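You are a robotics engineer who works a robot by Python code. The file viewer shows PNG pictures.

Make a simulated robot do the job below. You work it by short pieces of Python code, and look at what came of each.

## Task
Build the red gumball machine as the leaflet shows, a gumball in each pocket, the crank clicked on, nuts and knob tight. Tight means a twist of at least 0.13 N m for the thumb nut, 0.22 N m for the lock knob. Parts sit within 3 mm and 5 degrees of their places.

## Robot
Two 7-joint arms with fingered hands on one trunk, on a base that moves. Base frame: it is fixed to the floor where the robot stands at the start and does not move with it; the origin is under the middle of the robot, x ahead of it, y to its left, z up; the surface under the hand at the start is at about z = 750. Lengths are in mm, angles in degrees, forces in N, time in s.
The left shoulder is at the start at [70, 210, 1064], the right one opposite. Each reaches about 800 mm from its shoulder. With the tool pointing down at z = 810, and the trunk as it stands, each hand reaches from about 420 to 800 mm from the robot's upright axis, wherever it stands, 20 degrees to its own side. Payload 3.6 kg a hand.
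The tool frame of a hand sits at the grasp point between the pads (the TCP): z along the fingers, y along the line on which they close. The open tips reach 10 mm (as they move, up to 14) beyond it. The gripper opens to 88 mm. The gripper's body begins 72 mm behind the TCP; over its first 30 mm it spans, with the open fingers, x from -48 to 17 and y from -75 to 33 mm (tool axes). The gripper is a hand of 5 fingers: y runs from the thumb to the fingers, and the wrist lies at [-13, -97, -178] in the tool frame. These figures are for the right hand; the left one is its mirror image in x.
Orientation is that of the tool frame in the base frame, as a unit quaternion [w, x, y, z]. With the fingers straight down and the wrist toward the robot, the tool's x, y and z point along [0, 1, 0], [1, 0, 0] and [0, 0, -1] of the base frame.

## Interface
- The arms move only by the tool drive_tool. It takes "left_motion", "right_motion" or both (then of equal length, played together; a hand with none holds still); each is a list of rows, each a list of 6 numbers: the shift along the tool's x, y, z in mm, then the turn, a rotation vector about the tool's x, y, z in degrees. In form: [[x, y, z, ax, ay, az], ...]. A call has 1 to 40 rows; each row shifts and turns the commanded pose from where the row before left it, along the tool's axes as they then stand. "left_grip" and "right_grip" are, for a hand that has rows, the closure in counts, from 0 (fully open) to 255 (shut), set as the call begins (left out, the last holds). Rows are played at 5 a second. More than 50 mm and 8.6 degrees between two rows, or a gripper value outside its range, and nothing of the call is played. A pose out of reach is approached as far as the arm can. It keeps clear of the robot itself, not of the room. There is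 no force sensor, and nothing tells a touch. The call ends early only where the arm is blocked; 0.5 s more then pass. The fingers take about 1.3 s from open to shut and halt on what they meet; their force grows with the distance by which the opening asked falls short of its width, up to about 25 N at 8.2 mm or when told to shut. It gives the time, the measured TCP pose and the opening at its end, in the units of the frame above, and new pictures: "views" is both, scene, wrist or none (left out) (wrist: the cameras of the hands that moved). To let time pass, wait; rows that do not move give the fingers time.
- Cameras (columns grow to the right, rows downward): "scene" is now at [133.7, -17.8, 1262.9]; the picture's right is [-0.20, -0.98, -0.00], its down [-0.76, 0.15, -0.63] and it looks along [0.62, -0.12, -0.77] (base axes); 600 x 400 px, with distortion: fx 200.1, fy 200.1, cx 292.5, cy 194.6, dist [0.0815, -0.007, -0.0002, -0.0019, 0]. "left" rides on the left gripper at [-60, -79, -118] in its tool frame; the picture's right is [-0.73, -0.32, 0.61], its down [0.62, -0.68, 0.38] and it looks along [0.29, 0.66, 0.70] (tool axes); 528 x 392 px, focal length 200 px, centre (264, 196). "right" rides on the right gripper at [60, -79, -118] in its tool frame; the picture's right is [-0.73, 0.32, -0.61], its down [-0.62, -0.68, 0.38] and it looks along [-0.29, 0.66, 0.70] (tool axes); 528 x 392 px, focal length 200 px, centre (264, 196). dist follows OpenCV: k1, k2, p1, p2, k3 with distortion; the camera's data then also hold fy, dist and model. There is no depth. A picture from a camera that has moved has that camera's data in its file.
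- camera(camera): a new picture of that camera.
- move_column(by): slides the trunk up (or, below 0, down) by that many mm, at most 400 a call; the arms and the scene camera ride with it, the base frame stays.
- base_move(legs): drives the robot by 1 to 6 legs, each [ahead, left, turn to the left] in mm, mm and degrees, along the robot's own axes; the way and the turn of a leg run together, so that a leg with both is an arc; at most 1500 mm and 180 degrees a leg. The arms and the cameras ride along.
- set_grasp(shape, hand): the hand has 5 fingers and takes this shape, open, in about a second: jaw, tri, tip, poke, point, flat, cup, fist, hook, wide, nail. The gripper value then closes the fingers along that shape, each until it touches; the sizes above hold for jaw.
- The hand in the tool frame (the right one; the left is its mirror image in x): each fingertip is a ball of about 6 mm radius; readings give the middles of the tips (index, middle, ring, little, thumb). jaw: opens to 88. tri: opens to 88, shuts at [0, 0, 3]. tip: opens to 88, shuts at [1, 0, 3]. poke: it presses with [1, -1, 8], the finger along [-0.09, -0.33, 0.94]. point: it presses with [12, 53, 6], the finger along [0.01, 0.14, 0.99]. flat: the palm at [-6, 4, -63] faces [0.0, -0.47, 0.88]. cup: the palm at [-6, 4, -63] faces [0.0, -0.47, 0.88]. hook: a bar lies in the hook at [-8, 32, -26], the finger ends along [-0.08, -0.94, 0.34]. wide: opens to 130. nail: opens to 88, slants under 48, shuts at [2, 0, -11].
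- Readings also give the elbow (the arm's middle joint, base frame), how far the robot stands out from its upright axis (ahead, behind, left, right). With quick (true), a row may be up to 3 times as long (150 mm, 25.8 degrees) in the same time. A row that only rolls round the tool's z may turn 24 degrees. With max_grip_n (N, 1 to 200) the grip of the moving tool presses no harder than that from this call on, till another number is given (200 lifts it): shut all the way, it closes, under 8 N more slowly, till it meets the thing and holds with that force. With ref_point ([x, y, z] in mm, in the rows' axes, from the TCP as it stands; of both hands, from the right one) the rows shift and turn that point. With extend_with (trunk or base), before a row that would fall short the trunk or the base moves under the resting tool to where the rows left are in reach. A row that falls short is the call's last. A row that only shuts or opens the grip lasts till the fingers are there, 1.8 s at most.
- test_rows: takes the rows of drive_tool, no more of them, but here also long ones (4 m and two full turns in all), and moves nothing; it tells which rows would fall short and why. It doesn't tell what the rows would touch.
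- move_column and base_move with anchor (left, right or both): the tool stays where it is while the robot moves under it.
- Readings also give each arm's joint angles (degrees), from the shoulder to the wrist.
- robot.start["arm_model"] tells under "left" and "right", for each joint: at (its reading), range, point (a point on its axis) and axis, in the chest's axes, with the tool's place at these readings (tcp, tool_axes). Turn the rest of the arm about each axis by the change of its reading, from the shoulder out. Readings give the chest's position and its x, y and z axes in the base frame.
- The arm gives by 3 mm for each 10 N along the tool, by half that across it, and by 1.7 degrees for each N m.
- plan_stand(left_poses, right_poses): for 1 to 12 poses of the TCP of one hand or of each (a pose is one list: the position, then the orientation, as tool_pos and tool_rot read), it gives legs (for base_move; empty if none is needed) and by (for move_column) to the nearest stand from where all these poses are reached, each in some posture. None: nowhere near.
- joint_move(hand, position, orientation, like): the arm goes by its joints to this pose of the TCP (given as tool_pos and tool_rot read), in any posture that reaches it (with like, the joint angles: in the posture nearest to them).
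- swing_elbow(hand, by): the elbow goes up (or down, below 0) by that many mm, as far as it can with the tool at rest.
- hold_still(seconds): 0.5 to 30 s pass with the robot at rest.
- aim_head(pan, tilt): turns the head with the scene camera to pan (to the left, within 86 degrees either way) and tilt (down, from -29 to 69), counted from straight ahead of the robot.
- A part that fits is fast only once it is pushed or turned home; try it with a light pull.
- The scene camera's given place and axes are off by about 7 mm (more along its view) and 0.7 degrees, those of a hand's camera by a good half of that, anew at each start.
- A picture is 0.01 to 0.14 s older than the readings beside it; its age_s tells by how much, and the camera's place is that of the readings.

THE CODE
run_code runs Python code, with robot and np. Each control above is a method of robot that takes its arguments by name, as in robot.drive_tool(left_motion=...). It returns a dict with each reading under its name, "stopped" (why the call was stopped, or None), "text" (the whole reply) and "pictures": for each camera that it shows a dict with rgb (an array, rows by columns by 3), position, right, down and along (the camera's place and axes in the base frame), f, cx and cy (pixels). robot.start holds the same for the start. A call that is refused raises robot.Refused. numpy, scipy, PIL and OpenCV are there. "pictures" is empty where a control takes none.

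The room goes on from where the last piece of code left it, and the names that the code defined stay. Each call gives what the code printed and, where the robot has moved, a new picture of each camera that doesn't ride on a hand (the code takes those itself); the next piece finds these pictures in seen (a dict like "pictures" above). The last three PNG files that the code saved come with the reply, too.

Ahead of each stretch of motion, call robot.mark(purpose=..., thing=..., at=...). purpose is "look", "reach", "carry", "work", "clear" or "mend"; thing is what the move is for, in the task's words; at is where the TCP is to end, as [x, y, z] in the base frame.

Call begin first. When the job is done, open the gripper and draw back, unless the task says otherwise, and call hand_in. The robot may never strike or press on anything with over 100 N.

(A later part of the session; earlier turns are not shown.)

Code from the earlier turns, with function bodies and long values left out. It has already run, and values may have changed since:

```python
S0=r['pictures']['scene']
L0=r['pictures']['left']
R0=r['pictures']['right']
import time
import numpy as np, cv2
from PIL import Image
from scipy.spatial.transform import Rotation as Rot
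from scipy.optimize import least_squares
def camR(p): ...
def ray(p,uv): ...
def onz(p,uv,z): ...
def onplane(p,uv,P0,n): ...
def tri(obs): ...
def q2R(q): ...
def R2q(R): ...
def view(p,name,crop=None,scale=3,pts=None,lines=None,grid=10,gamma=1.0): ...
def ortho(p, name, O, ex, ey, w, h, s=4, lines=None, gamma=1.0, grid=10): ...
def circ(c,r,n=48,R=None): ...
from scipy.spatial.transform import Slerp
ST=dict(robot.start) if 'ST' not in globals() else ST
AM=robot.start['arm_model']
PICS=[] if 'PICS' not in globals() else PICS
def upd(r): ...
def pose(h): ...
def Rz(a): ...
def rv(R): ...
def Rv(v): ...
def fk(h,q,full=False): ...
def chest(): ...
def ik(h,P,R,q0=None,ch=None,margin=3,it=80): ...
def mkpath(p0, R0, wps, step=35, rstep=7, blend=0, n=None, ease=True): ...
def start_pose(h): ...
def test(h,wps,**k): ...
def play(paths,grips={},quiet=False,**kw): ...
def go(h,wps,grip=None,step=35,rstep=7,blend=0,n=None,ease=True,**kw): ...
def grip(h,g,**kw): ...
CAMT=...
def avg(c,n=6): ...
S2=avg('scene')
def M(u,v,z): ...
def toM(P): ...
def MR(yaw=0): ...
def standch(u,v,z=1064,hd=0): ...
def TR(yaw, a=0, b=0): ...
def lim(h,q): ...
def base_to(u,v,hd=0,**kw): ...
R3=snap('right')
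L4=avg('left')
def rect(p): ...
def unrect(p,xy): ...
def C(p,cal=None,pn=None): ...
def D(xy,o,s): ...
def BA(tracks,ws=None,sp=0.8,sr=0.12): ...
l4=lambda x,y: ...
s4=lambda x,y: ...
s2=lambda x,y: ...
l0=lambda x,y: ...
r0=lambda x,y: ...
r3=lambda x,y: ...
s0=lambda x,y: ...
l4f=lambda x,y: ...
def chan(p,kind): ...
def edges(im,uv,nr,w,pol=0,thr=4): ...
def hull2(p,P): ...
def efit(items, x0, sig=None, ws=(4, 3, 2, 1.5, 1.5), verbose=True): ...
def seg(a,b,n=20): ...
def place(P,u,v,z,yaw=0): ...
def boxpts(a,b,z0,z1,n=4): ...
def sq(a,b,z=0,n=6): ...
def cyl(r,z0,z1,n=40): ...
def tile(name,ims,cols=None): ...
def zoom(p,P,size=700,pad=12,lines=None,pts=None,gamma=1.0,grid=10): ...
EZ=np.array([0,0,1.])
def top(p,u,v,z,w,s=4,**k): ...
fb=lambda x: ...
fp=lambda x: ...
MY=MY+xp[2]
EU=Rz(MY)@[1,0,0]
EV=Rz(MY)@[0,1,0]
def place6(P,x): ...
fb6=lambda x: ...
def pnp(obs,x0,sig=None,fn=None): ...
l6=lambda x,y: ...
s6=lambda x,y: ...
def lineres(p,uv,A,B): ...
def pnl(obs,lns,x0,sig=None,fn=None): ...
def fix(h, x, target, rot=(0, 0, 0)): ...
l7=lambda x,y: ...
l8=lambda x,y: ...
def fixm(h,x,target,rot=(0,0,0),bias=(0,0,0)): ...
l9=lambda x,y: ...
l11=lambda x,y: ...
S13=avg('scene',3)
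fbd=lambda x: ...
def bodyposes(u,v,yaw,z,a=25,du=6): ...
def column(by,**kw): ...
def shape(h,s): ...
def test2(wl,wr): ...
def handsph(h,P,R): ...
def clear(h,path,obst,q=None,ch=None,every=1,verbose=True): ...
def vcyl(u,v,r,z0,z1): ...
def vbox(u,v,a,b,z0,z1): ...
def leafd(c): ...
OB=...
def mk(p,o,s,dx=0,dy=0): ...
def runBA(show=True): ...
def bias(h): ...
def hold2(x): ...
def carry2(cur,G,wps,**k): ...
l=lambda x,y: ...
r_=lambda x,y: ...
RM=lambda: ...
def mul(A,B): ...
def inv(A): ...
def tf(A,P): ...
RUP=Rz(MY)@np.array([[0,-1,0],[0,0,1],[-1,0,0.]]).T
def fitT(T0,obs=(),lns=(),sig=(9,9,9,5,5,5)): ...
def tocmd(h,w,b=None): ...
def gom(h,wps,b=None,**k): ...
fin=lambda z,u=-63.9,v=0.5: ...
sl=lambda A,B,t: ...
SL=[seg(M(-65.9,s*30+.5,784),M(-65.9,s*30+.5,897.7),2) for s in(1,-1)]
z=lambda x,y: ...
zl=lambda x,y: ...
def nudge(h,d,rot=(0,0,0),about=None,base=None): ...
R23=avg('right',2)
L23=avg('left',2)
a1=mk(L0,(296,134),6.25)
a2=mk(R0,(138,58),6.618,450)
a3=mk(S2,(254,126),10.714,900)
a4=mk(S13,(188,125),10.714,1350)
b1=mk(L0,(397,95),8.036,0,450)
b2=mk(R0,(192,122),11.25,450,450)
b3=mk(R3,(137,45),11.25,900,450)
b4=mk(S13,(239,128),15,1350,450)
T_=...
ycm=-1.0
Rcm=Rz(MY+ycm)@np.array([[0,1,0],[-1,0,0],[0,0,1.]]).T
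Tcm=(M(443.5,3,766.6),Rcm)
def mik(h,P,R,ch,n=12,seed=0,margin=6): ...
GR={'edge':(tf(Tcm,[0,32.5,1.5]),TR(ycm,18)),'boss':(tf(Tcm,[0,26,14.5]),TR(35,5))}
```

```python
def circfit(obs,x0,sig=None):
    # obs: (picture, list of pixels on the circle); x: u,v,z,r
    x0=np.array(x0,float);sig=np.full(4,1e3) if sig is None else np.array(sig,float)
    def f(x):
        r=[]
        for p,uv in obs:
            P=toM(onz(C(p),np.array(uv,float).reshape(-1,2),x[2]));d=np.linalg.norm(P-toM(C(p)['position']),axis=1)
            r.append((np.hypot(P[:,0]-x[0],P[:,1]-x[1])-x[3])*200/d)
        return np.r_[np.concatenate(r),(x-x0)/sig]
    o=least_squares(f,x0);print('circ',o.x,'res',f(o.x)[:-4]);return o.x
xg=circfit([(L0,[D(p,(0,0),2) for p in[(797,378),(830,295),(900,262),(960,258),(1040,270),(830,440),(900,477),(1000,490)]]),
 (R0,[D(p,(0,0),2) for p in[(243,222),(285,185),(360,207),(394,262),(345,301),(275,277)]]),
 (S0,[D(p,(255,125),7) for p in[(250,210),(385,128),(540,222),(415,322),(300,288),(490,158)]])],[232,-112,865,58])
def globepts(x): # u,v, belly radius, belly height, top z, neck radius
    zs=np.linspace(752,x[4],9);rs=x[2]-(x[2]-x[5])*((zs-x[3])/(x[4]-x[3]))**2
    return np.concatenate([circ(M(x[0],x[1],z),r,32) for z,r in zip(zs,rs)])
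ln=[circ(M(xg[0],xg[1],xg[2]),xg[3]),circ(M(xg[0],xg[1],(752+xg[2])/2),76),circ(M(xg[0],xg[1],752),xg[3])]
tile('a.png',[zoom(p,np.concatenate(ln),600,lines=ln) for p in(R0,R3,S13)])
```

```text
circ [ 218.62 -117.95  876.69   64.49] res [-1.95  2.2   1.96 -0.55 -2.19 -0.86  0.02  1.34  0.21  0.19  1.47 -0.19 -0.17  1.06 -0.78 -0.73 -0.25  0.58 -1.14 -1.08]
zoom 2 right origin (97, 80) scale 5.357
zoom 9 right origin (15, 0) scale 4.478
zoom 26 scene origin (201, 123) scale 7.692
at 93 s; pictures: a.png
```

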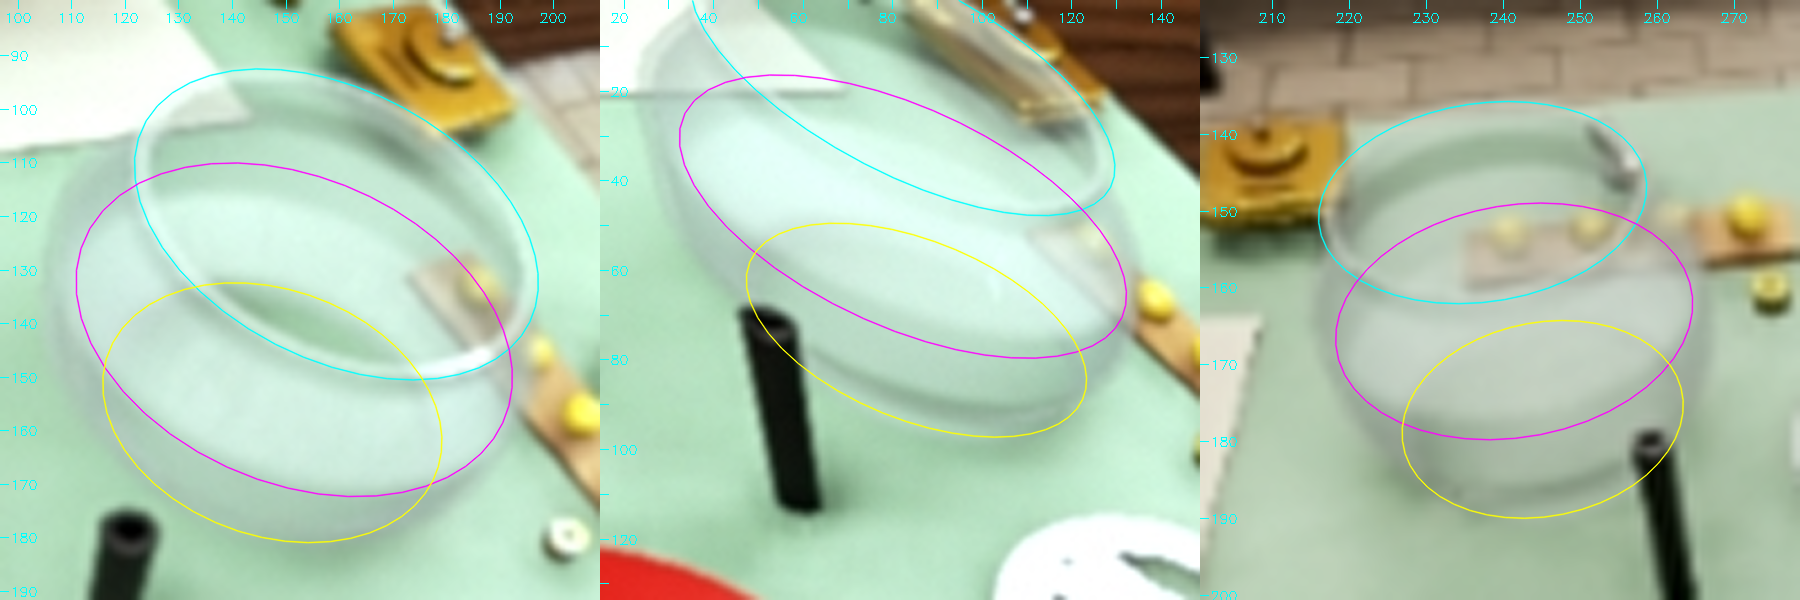

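```python
def globed(c):
    r=np.hypot(c[0]-218.6,c[1]+118);zs=np.linspace(752,876,9);rs=84-21*((zs-814)/62)**2
    return np.hypot(np.maximum(r-rs,0),c[2]-zs).min()
OB['globe']=globed;OB['wall']=lambda c:547-c[1];OB['table']=vbox(158,-25,570,1040,700,752)
OB2={k:OB[k] for k in('rod','leaf','globe')}
Gp=(tf(Tcm,[0,32.5,2.7]),TR(ycm,13));Gcm=mul(inv(Tcm),Gp)
for st in [(-350,-60,1110,25),(-345,-90,1110,25),(-345,-110,1110,30),(-330,-90,1150,25)]:
    ch=standch(*st);print(st)
    for q0 in([70,15,-80,40,60,-45,30],[60,15,-45,40,35,-45,40]):
        q,e,pts=ik('right',*Gp,q0,ch);clear('right',[Gp],OB2,q,ch)
    clear('left',[pose('left')],{k:OB[k] for k in('wall','rod')},None,ch)
for st in [(-500,40,1320,-5),(-490,60,1330,-20),(-520,20,1300,-10),(-480,20,1330,-10)]:
    ch=standch(*st);print(st)
    for zz in(908,845):
        o=mik('right',*mul((M(-64,.5,zz),RUP),Gcm),ch,8);o=[k for k in o if k[1][5]<0];print('   ',len(o),(f'{o[0][0]:.0f} {np.round(o[0][1]).astype(int)} {toM(o[0][2][3])}' if o else ''))
    clear('left',[pose('left')],{k:OB[k] for k in('wall','rod')},None,ch)
```

```text
(-350, -60, 1110, 25)
right rows 1 ikerr 0.0 {'rod': (155, 0, 'upper'), 'leaf': (39, 0, 'fore'), 'globe': (21, 0, 'fore')} q [ 67  29 -78  49  50 -45  62]
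right rows 1 ikerr 0.0 {'rod': (143, 0, 'fore'), 'leaf': (38, 0, 'fore'), 'globe': (13, 0, 'fore')} q [ 56  24 -45  49  31 -54  49]
left rows 1 ikerr 0.0 {'wall': (51, 0, 'fore'), 'rod': (61, 0, 'hand1')} q [ 73  41 -78 117 102 -55 -75]
(-345, -90, 1110, 25)
right rows 1 ikerr 0.0 {'rod': (167, 0, 'fore'), 'leaf': (40, 0, 'fore'), 'globe': (21, 0, 'fore')} q [ 68  25 -79  46  49 -46  64]
right rows 1 ikerr 0.2 {'rod': (150, 0, 'fore'), 'leaf': (39, 0, 'fore'), 'globe': (14, 0, 'fore')} q [ 57  19 -46  46  28 -53  51]
left rows 1 ikerr 0.0 {'wall': (70, 0, 'fore'), 'rod': (61, 0, 'hand1')} q [ 72  46 -76 117 106 -57 -81]
(-345, -110, 1110, 30)
right rows 1 ikerr 0.2 {'rod': (181, 0, 'upper'), 'leaf': (40, 0, 'fore'), 'globe': (21, 0, 'fore')} q [ 67  31 -78  51  46 -48  69]
right rows 1 ikerr 0.0 {'rod': (165, 0, 'fore'), 'leaf': (40, 0, 'fore'), 'globe': (13, 0, 'fore')} q [ 54  25 -44  51  28 -56  55]
left rows 1 ikerr 0.2 {'wall': (95, 0, 'fore'), 'rod': (61, 0, 'hand1')} q [ 73  41 -76 111 109 -61 -87]
(-330, -90, 1150, 25)
right rows 1 ikerr 0.1 {'rod': (169, 0, 'upper'), 'leaf': (40, 0, 'fore'), 'globe': (23, 0, 'fore')} q [ 64  24 -79  45  45 -43  68]
right rows 1 ikerr 0.0 {'rod': (153, 0, 'fore'), 'leaf': (39, 0, 'fore'), 'globe': (18, 0, 'fore')} q [ 53  19 -47  46  26 -50  54]
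left rows 1 ikerr 0.1 {'wall': (68, 0, 'fore'), 'rod': (61, 0, 'hand1')} q [ 68  48 -79 119 102 -53 -83]
(-500, 40, 1320, -5)
    4 11 [  -5   -2  -48  102  -49  -70 -121] [-453.31 -142.99 1013.9 ]
    4 16 [  -1    1  -52   89  -49  -65 -108] [-434.7  -159.55 1013.08]
left rows 1 ikerr 0.0 {'wall': (50, 0, 'fore'), 'rod': (61, 0, 'hand1')} q [ 56  46 -88  91  98 -28 -88]
(-490, 60, 1330, -20)
    4 14 [   2   -2  -60   95  -43  -67 -121] [-461.61 -134.51 1025.48]
    4 20 [   5   -1  -64   82  -45  -61 -108] [-447.11 -144.11 1026.92]
left rows 1 ikerr 0.3 {'wall': (37, 0, 'fore'), 'rod': (61, 0, 'hand1')} q [ 53  64 -93 103  89 -14 -74]
(-520, 20, 1300, -10)
    4 11 [   0   -9  -50   96  -48  -70 -125] [-460.31 -132.83 1000.63]
    4 16 [   4   -5  -55   84  -48  -65 -112] [-444.47 -152.27  999.03]
left rows 1 ikerr 0.0 {'wall': (58, 0, 'fore'), 'rod': (61, 0, 'hand1')} q [ 55  55 -84  93 104 -29 -93]
(-480, 20, 1330, -10)
    4 12 [  -5   -5  -54   97  -52  -69 -118] [-448.34 -149.4  1026.11]
    4 16 [   0   -3  -58   84  -52  -65 -105] [-429.09 -162.19 1025.05]
left rows 1 ikerr 0.2 {'wall': (50, 0, 'fore'), 'rod': (61, 0, 'hand1')} q [ 52  57 -89  98  99 -22 -90]
at 93 s; pictures: none, as the robot has not moved
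```

```python
def standT(u=None,v=None,hd=0):
    if u is None:
        x,y,th=ST['robot x, y, heading'];return (np.array([x,y,0.]),Rz(th))
    return (M(u,v,0),Rz(MY+hd))
def before(Tt,u,v,hd,z):
    P,R=mul(mul(standT(),inv(standT(u,v,hd))),Tt);return (P+[0,0,ST['chest position'][2]-z],R)
SC=(-335,-90,25,1150)
Tpre=before((M(365,-60,960),TR(ycm,13)),*SC);print(toM(Tpre[0]))
p0,R0_=start_pose('right')
W=[(p0+[0,0,50]-16*EU,R0_,18),(M(-105,-120,930),sl(R0_,Tpre[1],.15)),(M(-20,-330,1040),sl(R0_,Tpre[1],.6)),Tpre]
prr=mkpath(p0+[0,0,3],R0_,W,45,8,50);clear('right',prr,OB)
print(test('right',prr)[:300])
robot.mark(purpose='clear',thing='chute cover',at=W[0][0].tolist())
r=play({'right':[(p0+[0,0,3],R0_)]*2},{'right':105},quiet=True);print(ST['right_finger_gap'])
```

```text
[ 200.08 -437.15 1107.8 ]
right rows 22 ikerr 11.7 {'rod': (73, 0, 'hand1'), 'leaf': (206, 0, 'hand1'), 'globe': (220, 0, 'hand3'), 'hop': (174, 19, 'hand1'), 'sleeve': (168, 8, 'hand0'), 'body': (3, 0, 'hand1'), 'lid': (109, 4, 'hand3'), 'wall': (500, 0, 'hand0'), 'table': (45, 0, 'hand0')} q [ 61  44 -50  88  42 -78  62]
right hand would fall short: row 14 (row 14: joint 4 at its end (1 is at the shoulder); short by 22.0 mm and 5.0 degrees; another posture of the arm reaches the last pose; with extend_with the robot looks for a place from which the rows are in reach)
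right fingertips at the last pose, as now bent (b
49.6
at 94 s; pictures: scene
```

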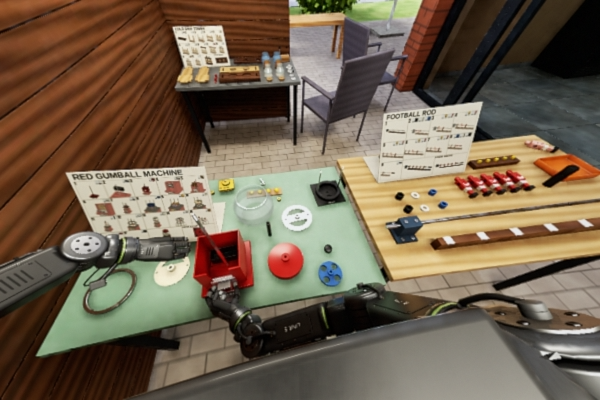

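```python
p0,R0_=start_pose('right')
W=[(p0+[0,0,50]-14*EU,R0_,18),(M(-95,-130,900),sl(R0_,Tpre[1],.2)),(M(80,-340,985),sl(R0_,Tpre[1],.7)),Tpre]
prr=mkpath(p0,R0_,W,45,8,45);clear('right',prr,OB)
t=test('right',prr);print(t[:200])
if t.startswith('every'):
    pl_,Rl=start_pose('left')
    r=play({'right':prr,'left':mkpath(pl_,Rl,[(pl_+35*EV,Rl)],8)})
    S24=avg('scene',2);L24=avg('left',2)
    tile('a.png',[zoom(S24,place(boxpts(170,170,752,900),0,0,0),600,gamma=.7),zoom(L24,place(boxpts(170,170,752,900),-30,0,0),600,gamma=.7)])
```

```text
right rows 22 ikerr 0.2 {'rod': (72, 4, 'hand1'), 'leaf': (205, 0, 'hand0'), 'globe': (168, 11, 'hand0'), 'hop': (127, 16, 'hand1'), 'sleeve': (108, 10, 'hand0'), 'body': (2, 0, 'hand1'), 'lid': (88, 6, 'hand3'), 'wall': (500, 0, 'hand0'), 'table': (45, 0, 'hand0')} q [ 61  44 -50  88  42 -78  63]
every row is in reach
right fingertips at the last pose, as now bent (base frame): [[533.0, -491.0, 1107.0], [523.0, -502.0, 1103.0], [479.0, -500.0, 1155.0], [472.0, -507.0, 1157.0], [478.0, -457.0, 
right pos [ 502.1 -477.5 1109.3] gap 51.7 q [60.1, 44.3, -48.0, 89.7, 42.0, -79.3, 62.2] elb [122.8, -539.7, 1198.7] chestz 1298.3 t 99.2
   meas-cmd [-2.97 -1.42  1.5 ] rot [0.17 0.42 0.16]
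left pos [434.  129.1 911.4] gap 28.5 q [45.0, 72.5, -76.3, 92.3, 130.4, -43.4, -131.2] elb [188.3, 372.2, 1217.3] chestz 1298.3 t 99.2
   meas-cmd [-0.29 -3.1  -1.41] rot [-0.32  0.4  -0.24]
zoom 50 scene origin (169, 210) scale 6.0
zoom 51 left origin (201, 36) scale 2.913
at 99 s; pictures: scene, a.png
```

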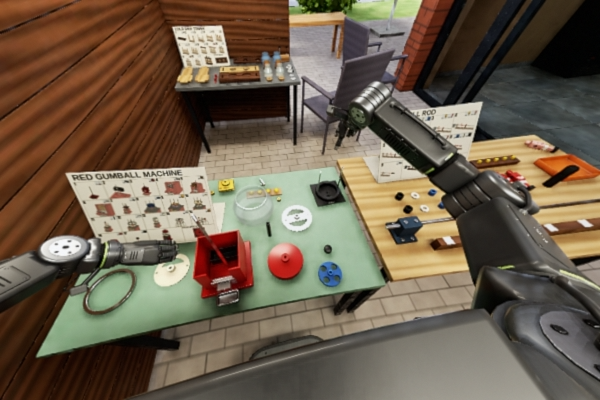

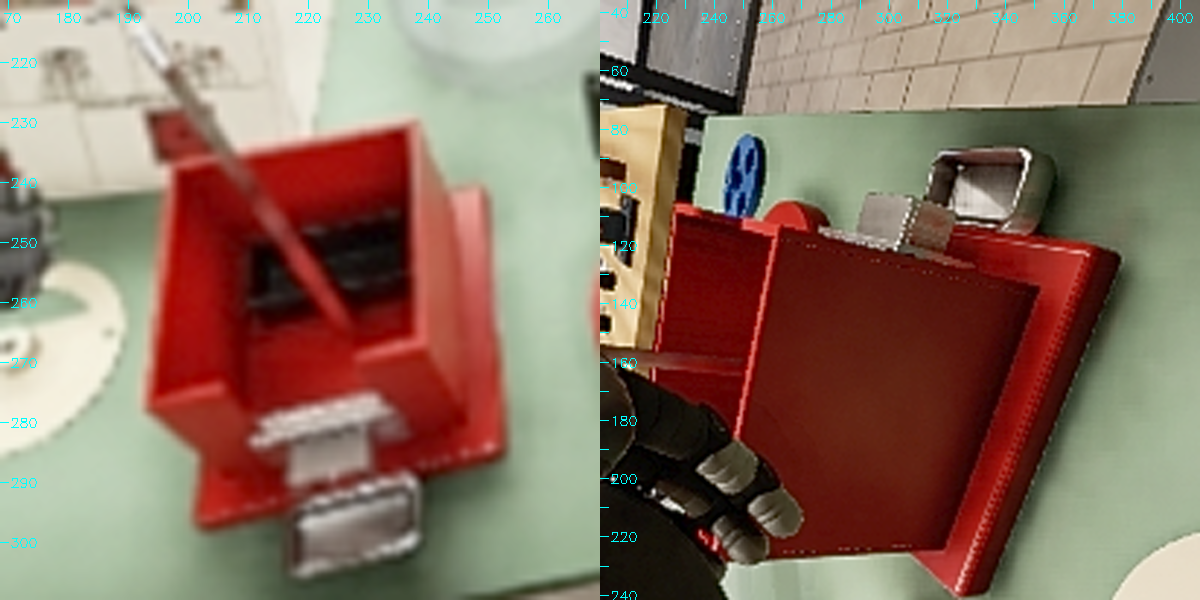

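```python
x,y,th=L4['st']['robot x, y, heading'];c=C(L4);o=(c['position']-[x,y,0])@Rz(th)
def az(uv): v=ray(c,np.array(uv)/3)@Rz(th);return v
for zt in (150,200,250,300):
    print(zt,[np.round((o+az(uv)*(zt-o[2])/az(uv)[2])[:2]).tolist() for uv in[(1318,335),(1430,400),(1478,440),(1075,440),(1230,625),(1584,515)]])
v1,v2=az((1318,100)),az((1480,200));A=np.array([[v1[1],v1[0]],[v2[1],-v2[0]]]);print(np.linalg.solve(A,[v1[1]*o[0]-v1[0]*o[1],v2[1]*o[0]-v2[0]*o[1]]))
```

```text
150 [[-98.0, -155.0], [-104.0, 4.0], [-96.0, 72.0], [199.0, -238.0], [204.0, 130.0], [-92.0, 188.0]]
200 [[-74.0, -121.0], [-80.0, 28.0], [-73.0, 93.0], [205.0, -199.0], [210.0, 147.0], [-68.0, 202.0]]
250 [[-51.0, -87.0], [-56.0, 53.0], [-49.0, 113.0], [212.0, -160.0], [216.0, 165.0], [-45.0, 215.0]]
300 [[-27.0, -53.0], [-31.0, 78.0], [-25.0, 134.0], [218.0, -121.0], [222.0, 182.0], [-21.0, 229.0]]
[-42.12  72.66]
at 99 s; pictures: none, as the robot has not moved
```

```python
robot.mark(purpose='reach',thing='coin mechanism',at=Gp[0].tolist())
r=base_to(*SC[:3],anchor='left');print(r['text'][:200])
print(toM(pose('left')[0]),toM(pose('right')[0]),toM(ST['right_elbow']),toM(ST['left_elbow']))
```

```text
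base at [-331.39  -90.      0.  ] 25.64899796022438 None [693.0, 267.0, 479.0, 488.0]
t: 103.8
left_tool_pos: [432.9, 133.3, 913.8]
left_tool_rot: [0.064, 0.938, -0.233, 0.249]
left_finger_gap: 28.5
left_shape: jaw
left_fingertips: [[-5.3, 20.5, 3.0], [9.1, 20.3, 2.7], [23.7, 20.6, -0.
[ 16.54 148.4  913.8 ] [ 363.97  -57.44 1109.1 ] [ 100.36 -335.75 1199.2 ] [-275.96  397.13 1168.8 ]
at 104 s; pictures: scene
```

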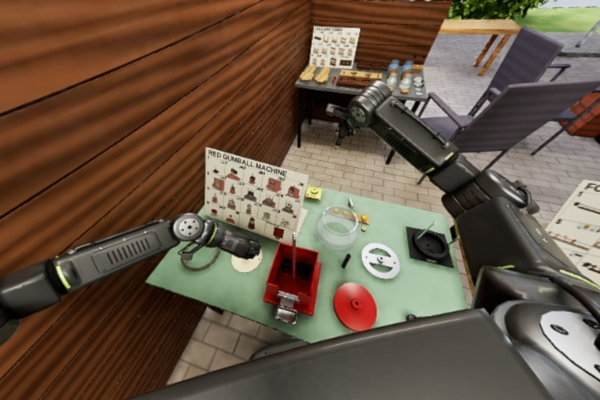

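```python
column(-148,anchor='left')
PRE=(Gp[0]-Gp[1][:,2]*60,Gp[1])
prr=mkpath(*start_pose('right'),[(PRE[0]+[0,0,35]-12*EV,PRE[1]),PRE],30,7,25)
clear('right',prr+[Gp],OB2)
t=test('right',prr+[Gp]);print(t[:200])
if t.startswith('every'):
    r=play({'right':prr},{'right':0})
    R25=avg('right',4);S25=avg('scene',2)
    CM=np.array([[-35.3,0,5],[35.3,0,5],[35.3,65,5],[-35.3,65,5],[-35.3,0,5]])
    tile('a.png',[view(R25,None,(0,0,400,392),2,gamma=.9,grid=20),zoom(R25,tf(Tcm,CM),784,pad=15,lines=[tf(Tcm,CM)])])
```

```text
chest [49.0, -35.0, 1150.3] None
right rows 8 ikerr 0.3 {'rod': (162, 7, 'fore'), 'leaf': (27, 3, 'hand12'), 'globe': (19, 7, 'fore')} q [ 55  22 -55  47  31 -49  59]
every row is in reach
right fingertips at the last pose, as now bent (base frame): [[826.0, -79.0, 767.0], [823.0, -95.0, 763.0], [781.0, -110.0, 808.0], [778.0, -121.0, 811.0], [761.0, -74.0, 766.0]]
right pos [791.  -93.8 826.6] gap 88.0 q [57.6, 29.7, -55.8, 61.1, 34.2, -57.8, 60.5] elb [438.3, -282.1, 1014.2] chestz 1149.8 t 109.3
   meas-cmd [-0.08  1.35 -1.16] rot [-0.04 -0.09  0.29]
zoom 52 right origin (159, 189) scale 6.222
at 109 s; pictures: scene, a.png
```

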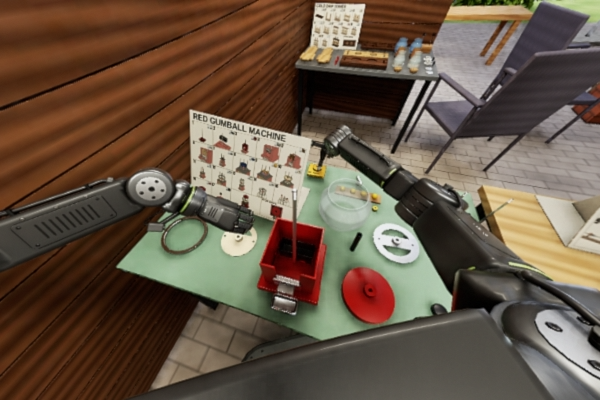

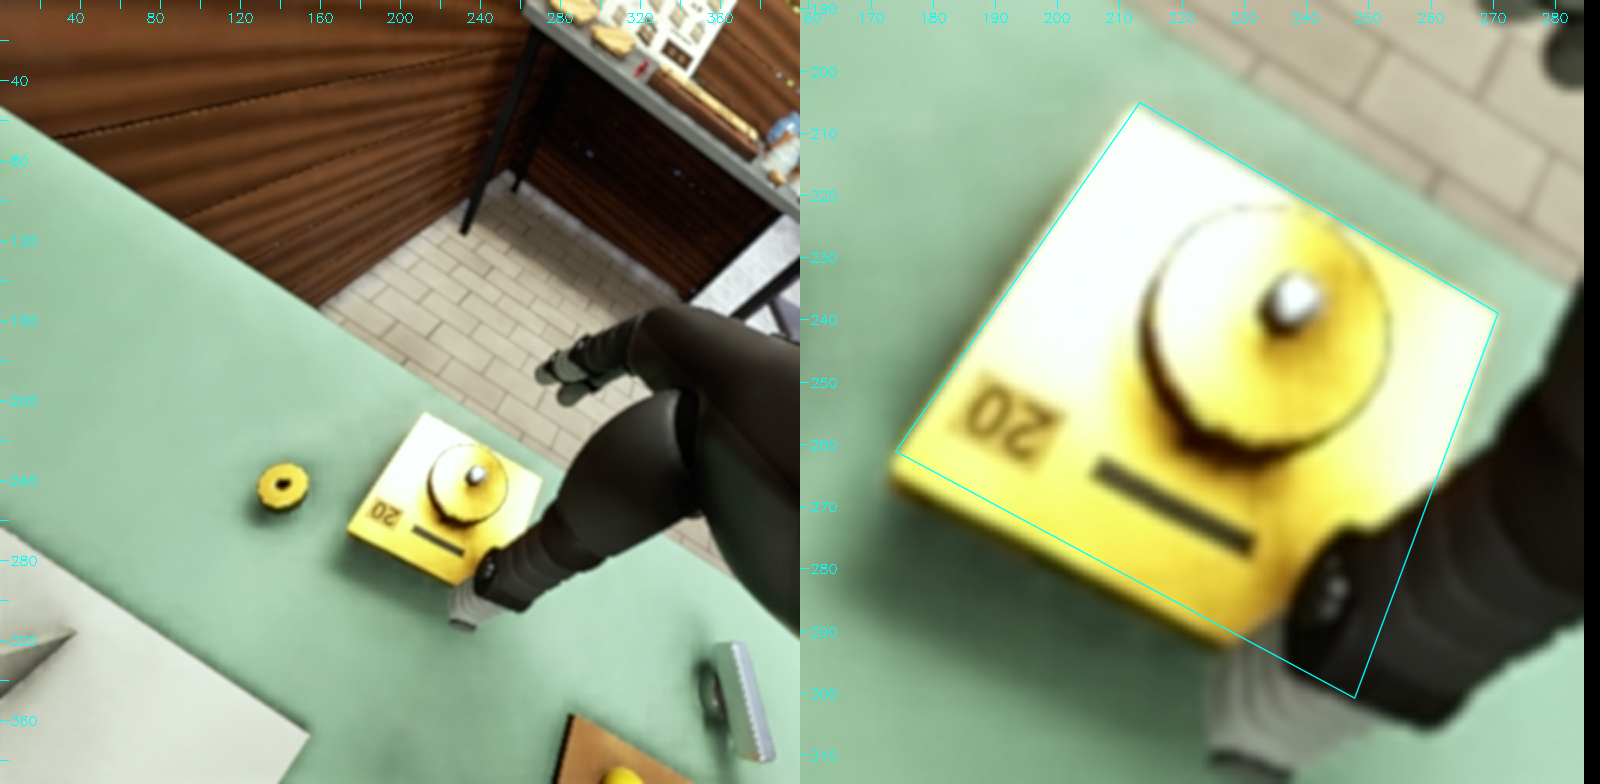

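```python
Gp=(tf(Tcm,[0,33.3,2.7]),Gp[1])
r=gom('right',[Gp],step=15)
r=grip('right',255)
print(ST['right_fingertips'])
R26=avg('right',3)
CM[2:4,1]=66.5
Gcm=mul(inv(Tcm),pose('right'))
tile('a.png',[zoom(R26,tf(Tcm,CM),784,pad=25,lines=[tf(Tcm,CM)])])
```

```text
right pos [793.8 -82.2 770.3] gap 88.0 q [55.5, 23.4, -56.4, 49.4, 31.2, -49.5, 60.3] elb [434.7, -254.0, 999.3] chestz 1149.8 t 111.0
   meas-cmd [ 0.7   0.93 -0.16] rot [-0.06 -0.13  0.08]
right pos [794.  -82.2 770.3] gap 74.1 q [55.5, 23.4, -56.4, 49.4, 31.1, -49.5, 60.3] elb [434.1, -256.0, 996.7] chestz 1149.8 t 112.4
   meas-cmd [ 0.9   0.93 -0.16] rot [-0.06 -0.13  0.08]
[[7.2, 46.0, 4.4], [-7.6, 35.4, 2.9], [-20.7, -6.2, -45.6], [-31.0, -6.4, -52.4], [-0.7, -44.0, 3.7]]
zoom 54 right origin (170, 153) scale 4.612
at 113 s; pictures: scene, a.png
```

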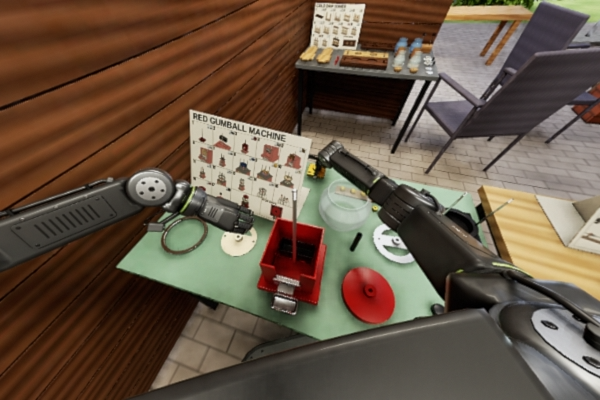

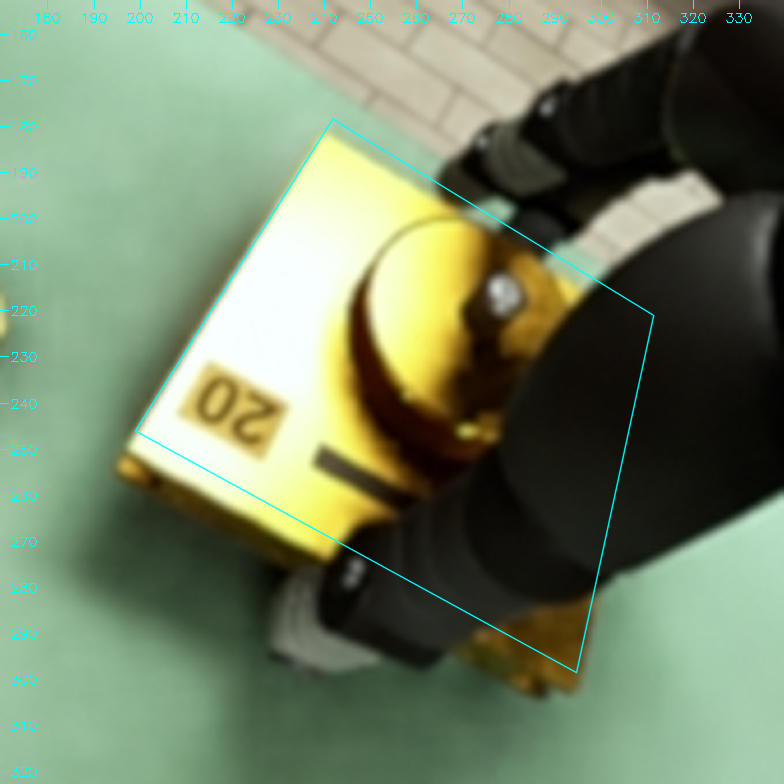

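```python
r=upd(robot.hold_still(seconds=0.8));print(ST['right_fingertips'],ST['right_finger_gap'])
R26=avg('right',3)
tile('a.png',[zoom(R26,tf(Tcm,CM),784,pad=25,lines=[tf(Tcm,CM)],gamma=.6,pts=list(tf(pose('right'),ST['right_fingertips'])))])
```

```text
[[6.8, 37.1, 5.4], [-7.6, 35.4, 2.9], [-20.4, -6.1, -52.3], [-29.9, -7.3, -58.0], [1.0, -36.6, 3.7]] 72.6
zoom 55 right origin (170, 154) scale 4.667
at 113 s; pictures: scene, a.png
```

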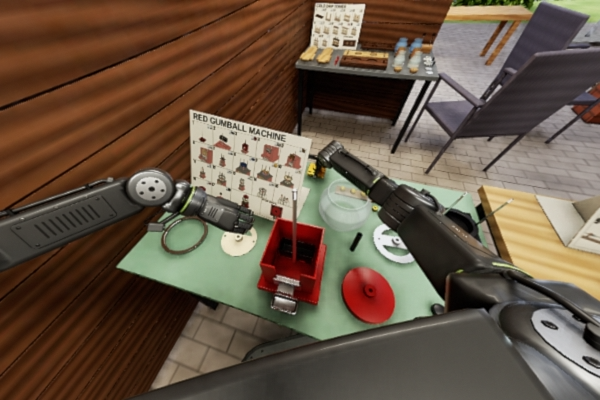

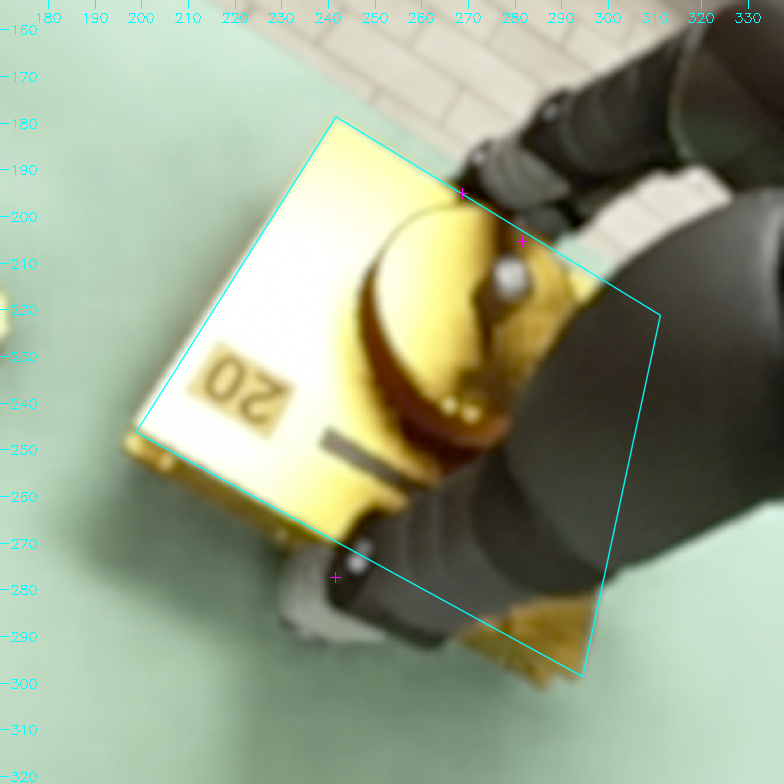

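```python
Gcm=mul(inv(Tcm),pose('right'))
robot.mark(purpose='carry',thing='coin mechanism',at=mul((M(-64,.5,845),RUP),Gcm)[0].tolist())
p0,R0_=start_pose('right')
prr=mkpath(p0,R0_,[(p0+[0,0,35],R0_,14),(M(385,-70,880),R0_,26)],30,7,20);clear('right',prr,OB2)
r=play({'right':prr});print(ST['right_fingertips'])
R27=avg('right',2);Tn=mul(pose('right'),inv(Gcm))
tile('a.png',[zoom(R27,tf(Tn,CM),600,pad=25,lines=[tf(Tn,CM)],gamma=.8)])
```

```text
right rows 9 ikerr 0.3 {'rod': (166, 0, 'fore'), 'leaf': (29, 3, 'fore'), 'globe': (24, 0, 'fore')} q [ 54  44 -51  81  39 -67  62]
right pos [ 754.1 -148.3  878.4] gap 72.7 q [54.5, 43.9, -51.6, 82.0, 38.7, -67.0, 62.6] elb [414.4, -361.4, 1025.9] chestz 1149.4 t 115.6
   meas-cmd [-0.55  1.13 -1.6 ] rot [-0.06 -0.13  0.08]
[[6.8, 37.1, 5.4], [-8.3, 36.7, 3.4], [-21.2, -3.9, -54.5], [-30.3, -4.9, -58.7], [-1.4, -37.1, 4.3]]
zoom 56 right origin (166, 155) scale 3.529
at 116 s; pictures: scene, a.png
```

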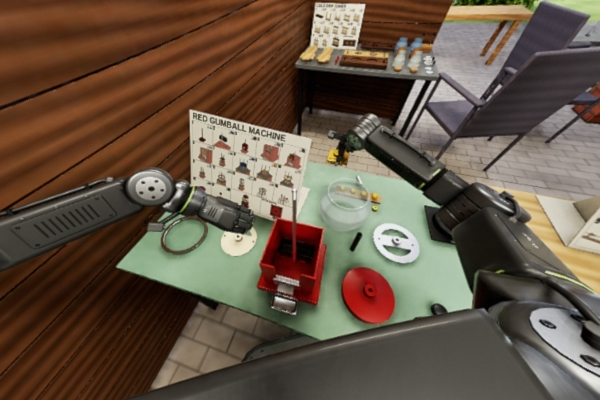

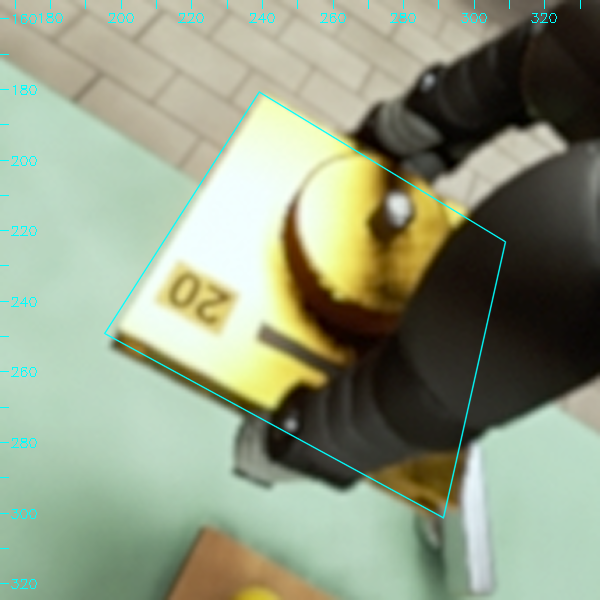

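```python
for h in('left','right'):
    ts=[];Rs=[]
    for p in PICS:
        if p['cam']==h:
            P,R=np.array(p['st'][h+'_tool_pos']),q2R(p['st'][h+'_tool_rot']);ts.append(R.T@(p['position']-P));Rs.append(R.T@camR(p))
    ts=np.array(ts);r0_=Rot.from_matrix(Rs).mean().as_matrix();e=np.array([rv(r0_.T@x) for x in Rs])
    CAMT[h]=(np.median(ts,0),r0_@Rv(np.median(e,0)));print(h,CAMT[h][0],ts.std(0),e.std(0))
def tp(p): return mul((np.array(p['position'],float),camR(p)),inv(CAMT[p['cam']]))
def sync(p):
    P,R=tp(p);ST[p['cam']+'_tool_pos']=P.tolist();ST[p['cam']+'_tool_rot']=R2q(R)
_avg=avg
def avg(c,n=3):
    p=_avg(c,n)
    if c!='scene': sync(p)
    return p
Gcm=mul(inv(Tcm),tp(R26));print(tp(R27)[0]-pose('right')[0],tp(R26)[0]-np.array(R26['st']['right_tool_pos']))
column(235,anchor='left')
r=base_to(-545,10,0,anchor='left')
print(toM(pose('left')[0]),toM(pose('right')[0]),toM(ST['right_elbow']),toM(ST['left_elbow']),ST['right_joint angles'])
```

```text
left [ -60.08  -79.25 -117.79] [0.93 1.13 0.92] [0.1  0.07 0.08]
right [  59.6   -79.34 -117.39] [0.98 0.94 1.08] [0.08 0.07 0.08]
[ 0.38 -1.04  0.21] [-1.32  0.24 -1.46]
chest [50.2, -35.2, 1381.9] None
base at [-542.56   15.7     0.  ] -0.45100203977561826 None [707.0, 267.0, 430.0, 485.0]
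[ 24.2  140.68 912.5 ] [ 110.63 -291.89 1111.3 ] [-271.08 -402.64 1260.6 ] [-262.82  364.6  1210.3 ] [54.8, 44.1, -52.2, 82.1, 38.9, -66.7, 62.9]
at 125 s; pictures: scene
```

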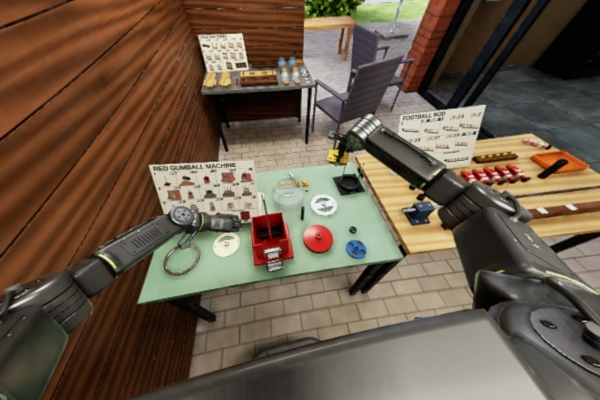

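```python
def jpath(h,Tend,qend,via=None,n=None,rstep=7.5,step=40,blend=60):
    # orientation from a joint interpolation, position along via points
    q0=np.array(ST[h+'_joint angles']);c,Cm=chest();P0,R0=start_pose(h)
    ts=np.linspace(0,1,201);F=[fk(h,q0+(qend-q0)*t) for t in ts];F=[(Cm@p+c,Cm@R) for p,R in F]
    d0=rv(R0@F[0][1].T);d1=rv(Tend[1]@F[-1][1].T)
    Rs=[Rv(d0*(1-t)+d1*t)@f[1] for t,f in zip(ts,F)]
    if via is None: Ps=[f[0]+(P0-F[0][0])*(1-t)+(Tend[0]-F[-1][0])*t for t,f in zip(ts,F)]
    else: Ps=[P0]+[p for p,_ in mkpath(P0,R0,[(v,R0) for v in via]+[(Tend[0],R0)],blend=blend,n=200,ease=False)]
    c=np.r_[0,np.cumsum([max(np.linalg.norm(Ps[i+1]-Ps[i])/step,np.linalg.norm(rv(Rs[i].T@Rs[i+1]))/rstep) for i in range(200)])]
    tot=c[-1];ra=1.5;Dd=tot+ra;N=n or int(np.ceil(Dd));out=[];S=Slerp(np.arange(201),Rot.from_matrix(Rs));Ps=np.array(Ps)
    for k in range(1,N+1):
        t=Dd*k/N;s=t*t/(2*ra) if t<ra else (tot-(Dd-t)**2/(2*ra) if t>Dd-ra else t-ra/2)
        i=float(np.interp(s,c,np.arange(201)));out.append((np.array([np.interp(i,np.arange(201),Ps[:,j]) for j in range(3)]),S(i).as_matrix()))
    return out
finc=lambda z,u=-64,v=.5:mul((M(u,v,z),RUP),Gcm)
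Te=finc(922,-70)
qe,e,pts=ik('right',*Te,[5,0,-55,80,-45,-60,-115]);print(qe,e)
prr=jpath('right',Te,qe,via=[M(-110,-150,1020)])
clear('right',prr,OB)
print([np.round(toM(p)).astype(int).tolist() for p,_ in prr[::3]])
print(test('right',prr+[finc(910),finc(843)])[:400])
```

```text
[   3.21   -2.17  -49.69   87.05  -47.96  -68.16 -108.47] 0.09552576343979328
right rows 29 ikerr 12.4 {'rod': (57, 26, 'hand1'), 'leaf': (238, 28, 'hand1'), 'globe': (224, 10, 'hand0'), 'hop': (218, 0, 'hand1'), 'sleeve': (188, 13, 'hand0'), 'body': (14, 28, 'hand1'), 'lid': (175, 23, 'hand0'), 'wall': (445, 28, 'fore'), 'table': (160, 28, 'hand1')} q [  76  -12 -144   88   32  -78  -31]
[[107, -290, 1110], [73, -268, 1096], [38, -245, 1081], [2, -222, 1066], [-35, -198, 1051], [-72, -173, 1035], [-96, -142, 1018], [-98, -101, 999], [-86, -53, 979], [-74, -5, 958]]
every row is in reach
right fingertips at the last pose, as now bent (base frame): [[327.0, -5.0, 841.0], [330.0, 9.0, 843.0], [283.0, 45.0, 882.0], [283.0, 56.0, 883.0], [328.0, 1.0, 915.0]]
at 125 s; pictures: scene
```

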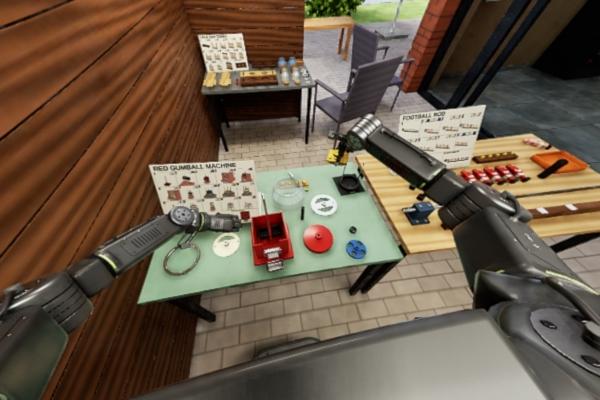

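```python
last=finc(912,-65)
r=play({'right':prr+[(prr[-1][0]*.4+last[0]*.6,last[1]),last]})
L28=avg('left',4);R28=avg('right',4)
Tn=mul(tp(R28),inv(Gcm));print(toM(Tn[0]),toM(C(L28)['position']))
tile('a.png',[zoom(L28,[M(-63,35,890),M(-63,-35,985),M(-63,35,985)],800,gamma=.6),zoom(R28,[M(-63,55,870),M(-63,-55,870),M(-63,45,985),M(-63,-45,985)],800,gamma=.7,lines=[tf(Tn,CM)]+SL)])
```

```text
right pos [324.4   4.9 948.1] gap 72.2 q [72.9, -11.5, -143.5, 84.7, 29.2, -81.1, -32.3] elb [173.5, -99.9, 1273.1] chestz 1382.3 t 132.4
   meas-cmd [1.27 1.46 2.25] rot [0.01 0.04 0.11]
[-65.25   3.26 914.59] [-59.95 254.37 980.48]
zoom 57 left origin (147, 38) scale 6.557
zoom 58 right origin (155, 131) scale 4.211
at 132 s; pictures: scene, a.png
```

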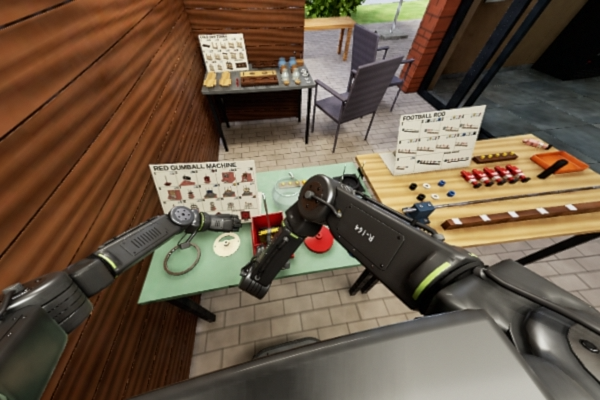

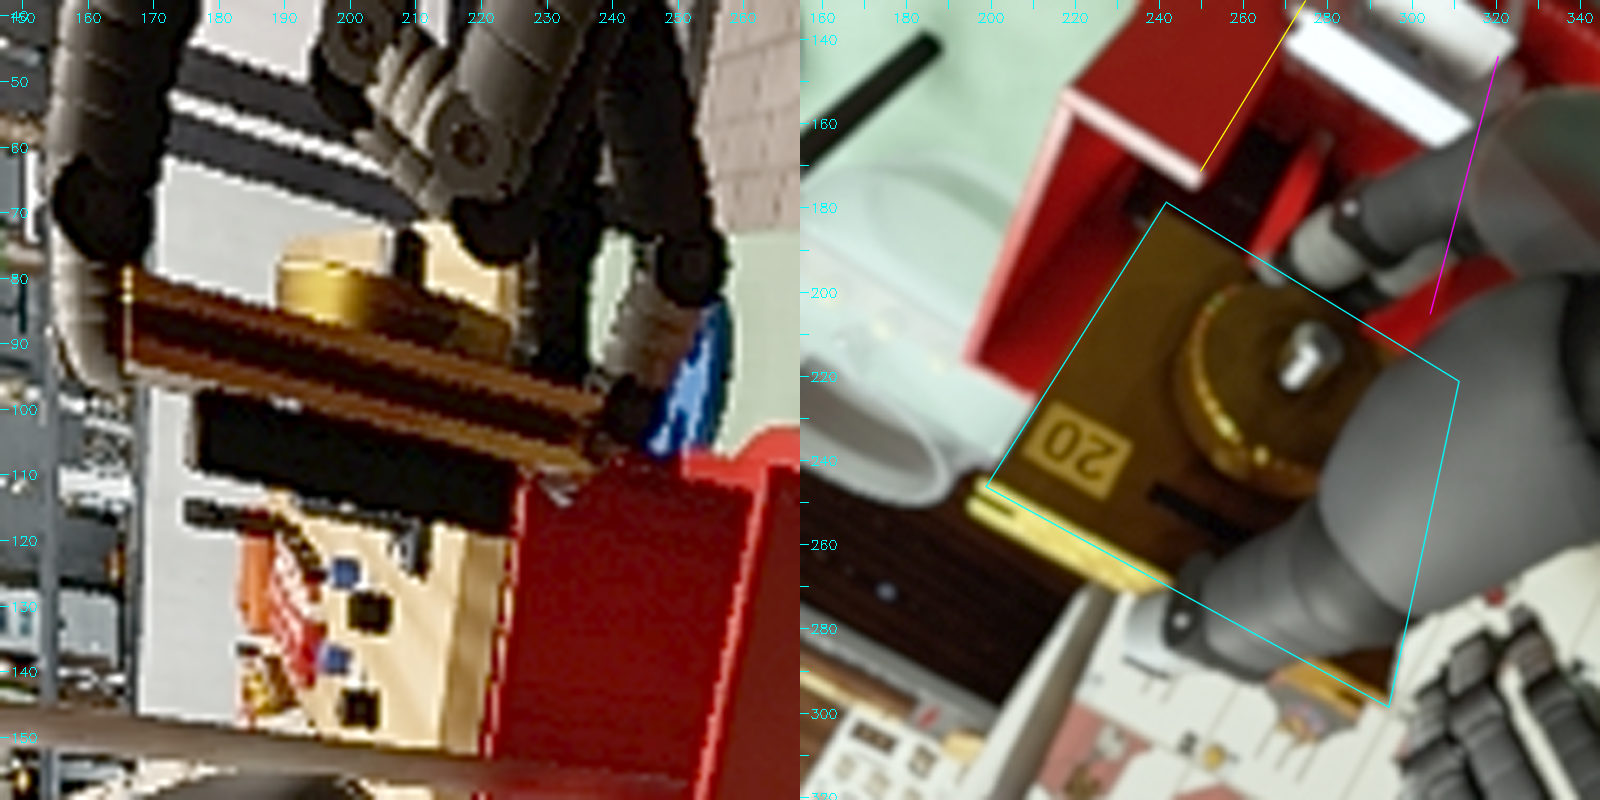

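```python
zl=lambda x,y:D((x,y),(147,38),6.557);z=lambda x,y:D((x-800,y),(155,131),4.211)
for n,uv,v in [('stubF',zl(684,450),30.5),('stubB',zl(681,474),30.5),('cornerF',zl(772,464),65.7),('cF',zl(603,396),38),('cB',zl(594,470),38),('cFt',zl(128,265),38),('cBt',zl(128,372),38)]: print(n,toM(onplane(C(L28),uv,M(0,v,0),EV)))
tile('a.png',[ortho(C(L28),None,M(-64,37,935),EU,EZ,70,110,8,gamma=.55,grid=5),ortho(C(R28),None,M(-66,0,915),-EV,EZ,150,110,8,gamma=.6,grid=10)])
print(toM(C(R28)['position']))
```

```text
stubF [-66.58  30.5  896.57]
stubB [-62.88  30.5  896.38]
cornerF [-66.49  65.7  896.15]
cF [-71.1   38.   913.88]
cB [-60.46  38.   913.59]
cFt [-72.23  38.   979.73]
cBt [-59.46  38.   979.42]
[-193.79  -28.92 1028.27]
at 132 s; pictures: none, as the robot has not moved
```

```python
tile('b.png',[ortho(C(L28),None,M(-64,37,935),EU,EZ,70,110,7,gamma=.55,grid=5),ortho(C(R28),None,M(-66,0,915),-EV,EZ,150,110,7,gamma=.6,grid=10)])
```

```text
at 132 s; pictures: none, as the robot has not moved
```

```python
import os; print(os.getcwd(), [(f,os.path.getsize(f),round(time.time()-os.path.getmtime(f))) for f in os.listdir('.') if f.endswith('png')])
Image.open('b.png').save('d.png')
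```

```text
/workdir/runs/start0 [('r.png', 1329495, 1723), ('a.png', 1100276, 22), ('c.png', 985707, 872), ('s.png', 1446465, 1689), ('l.png', 1335948, 1723), ('b.png', 898346, 12)]
at 132 s; pictures: none, as the robot has not moved
```

View /workdir/runs/start0/b.png

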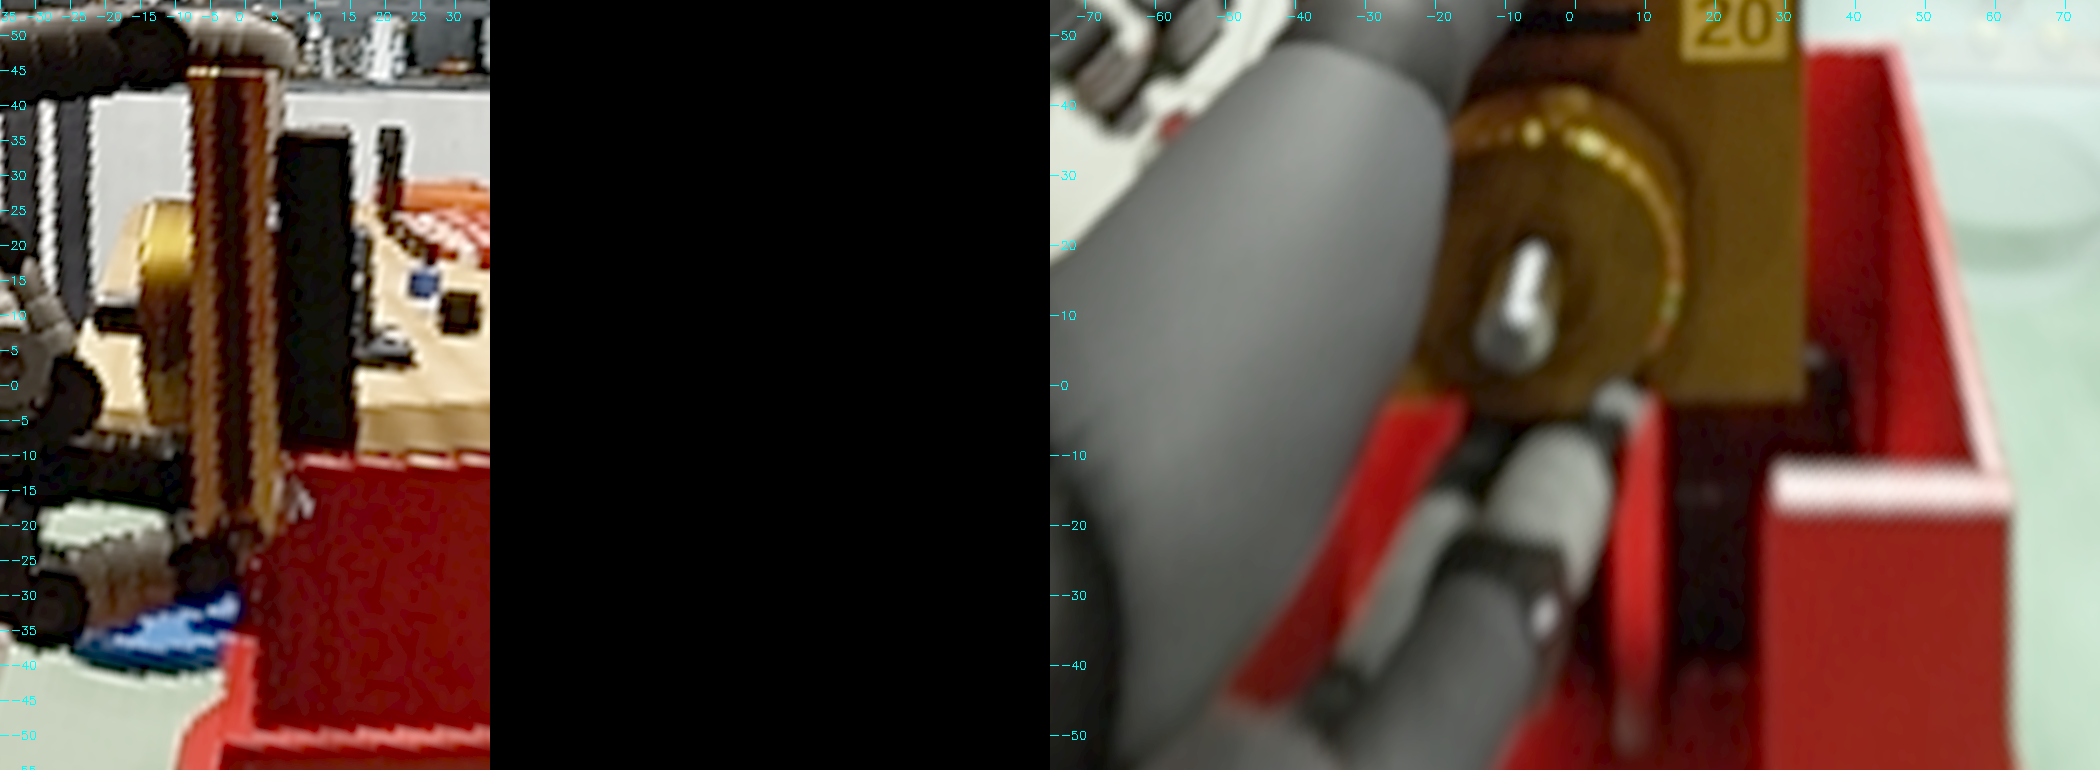

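```python
r=go('right',[nudge('right',[1,-.3,-9])+(6,),nudge('right',[1,-.3,-26])+(5,)])
L29=avg('left',2);R29=avg('right',2)
tile('a.png',[ortho(C(L29),None,M(-64,37,915),EU,EZ,90,90,7,gamma=.55,grid=10),ortho(C(R29),None,M(-66,-20,900),-EV,EZ,90,90,7,gamma=.6,grid=10)])
```

```text
right pos [325.    4.1 923.9] gap 70.5 q [64.5, -7.4, -137.6, 78.3, 20.9, -81.6, -39.4] elb [156.3, -115.3, 1234.7] chestz 1383.1 t 134.4
   meas-cmd [0.94 1.14 4.05] rot [-0.65 -0.    0.06]
at 134 s; pictures: scene, a.png
```

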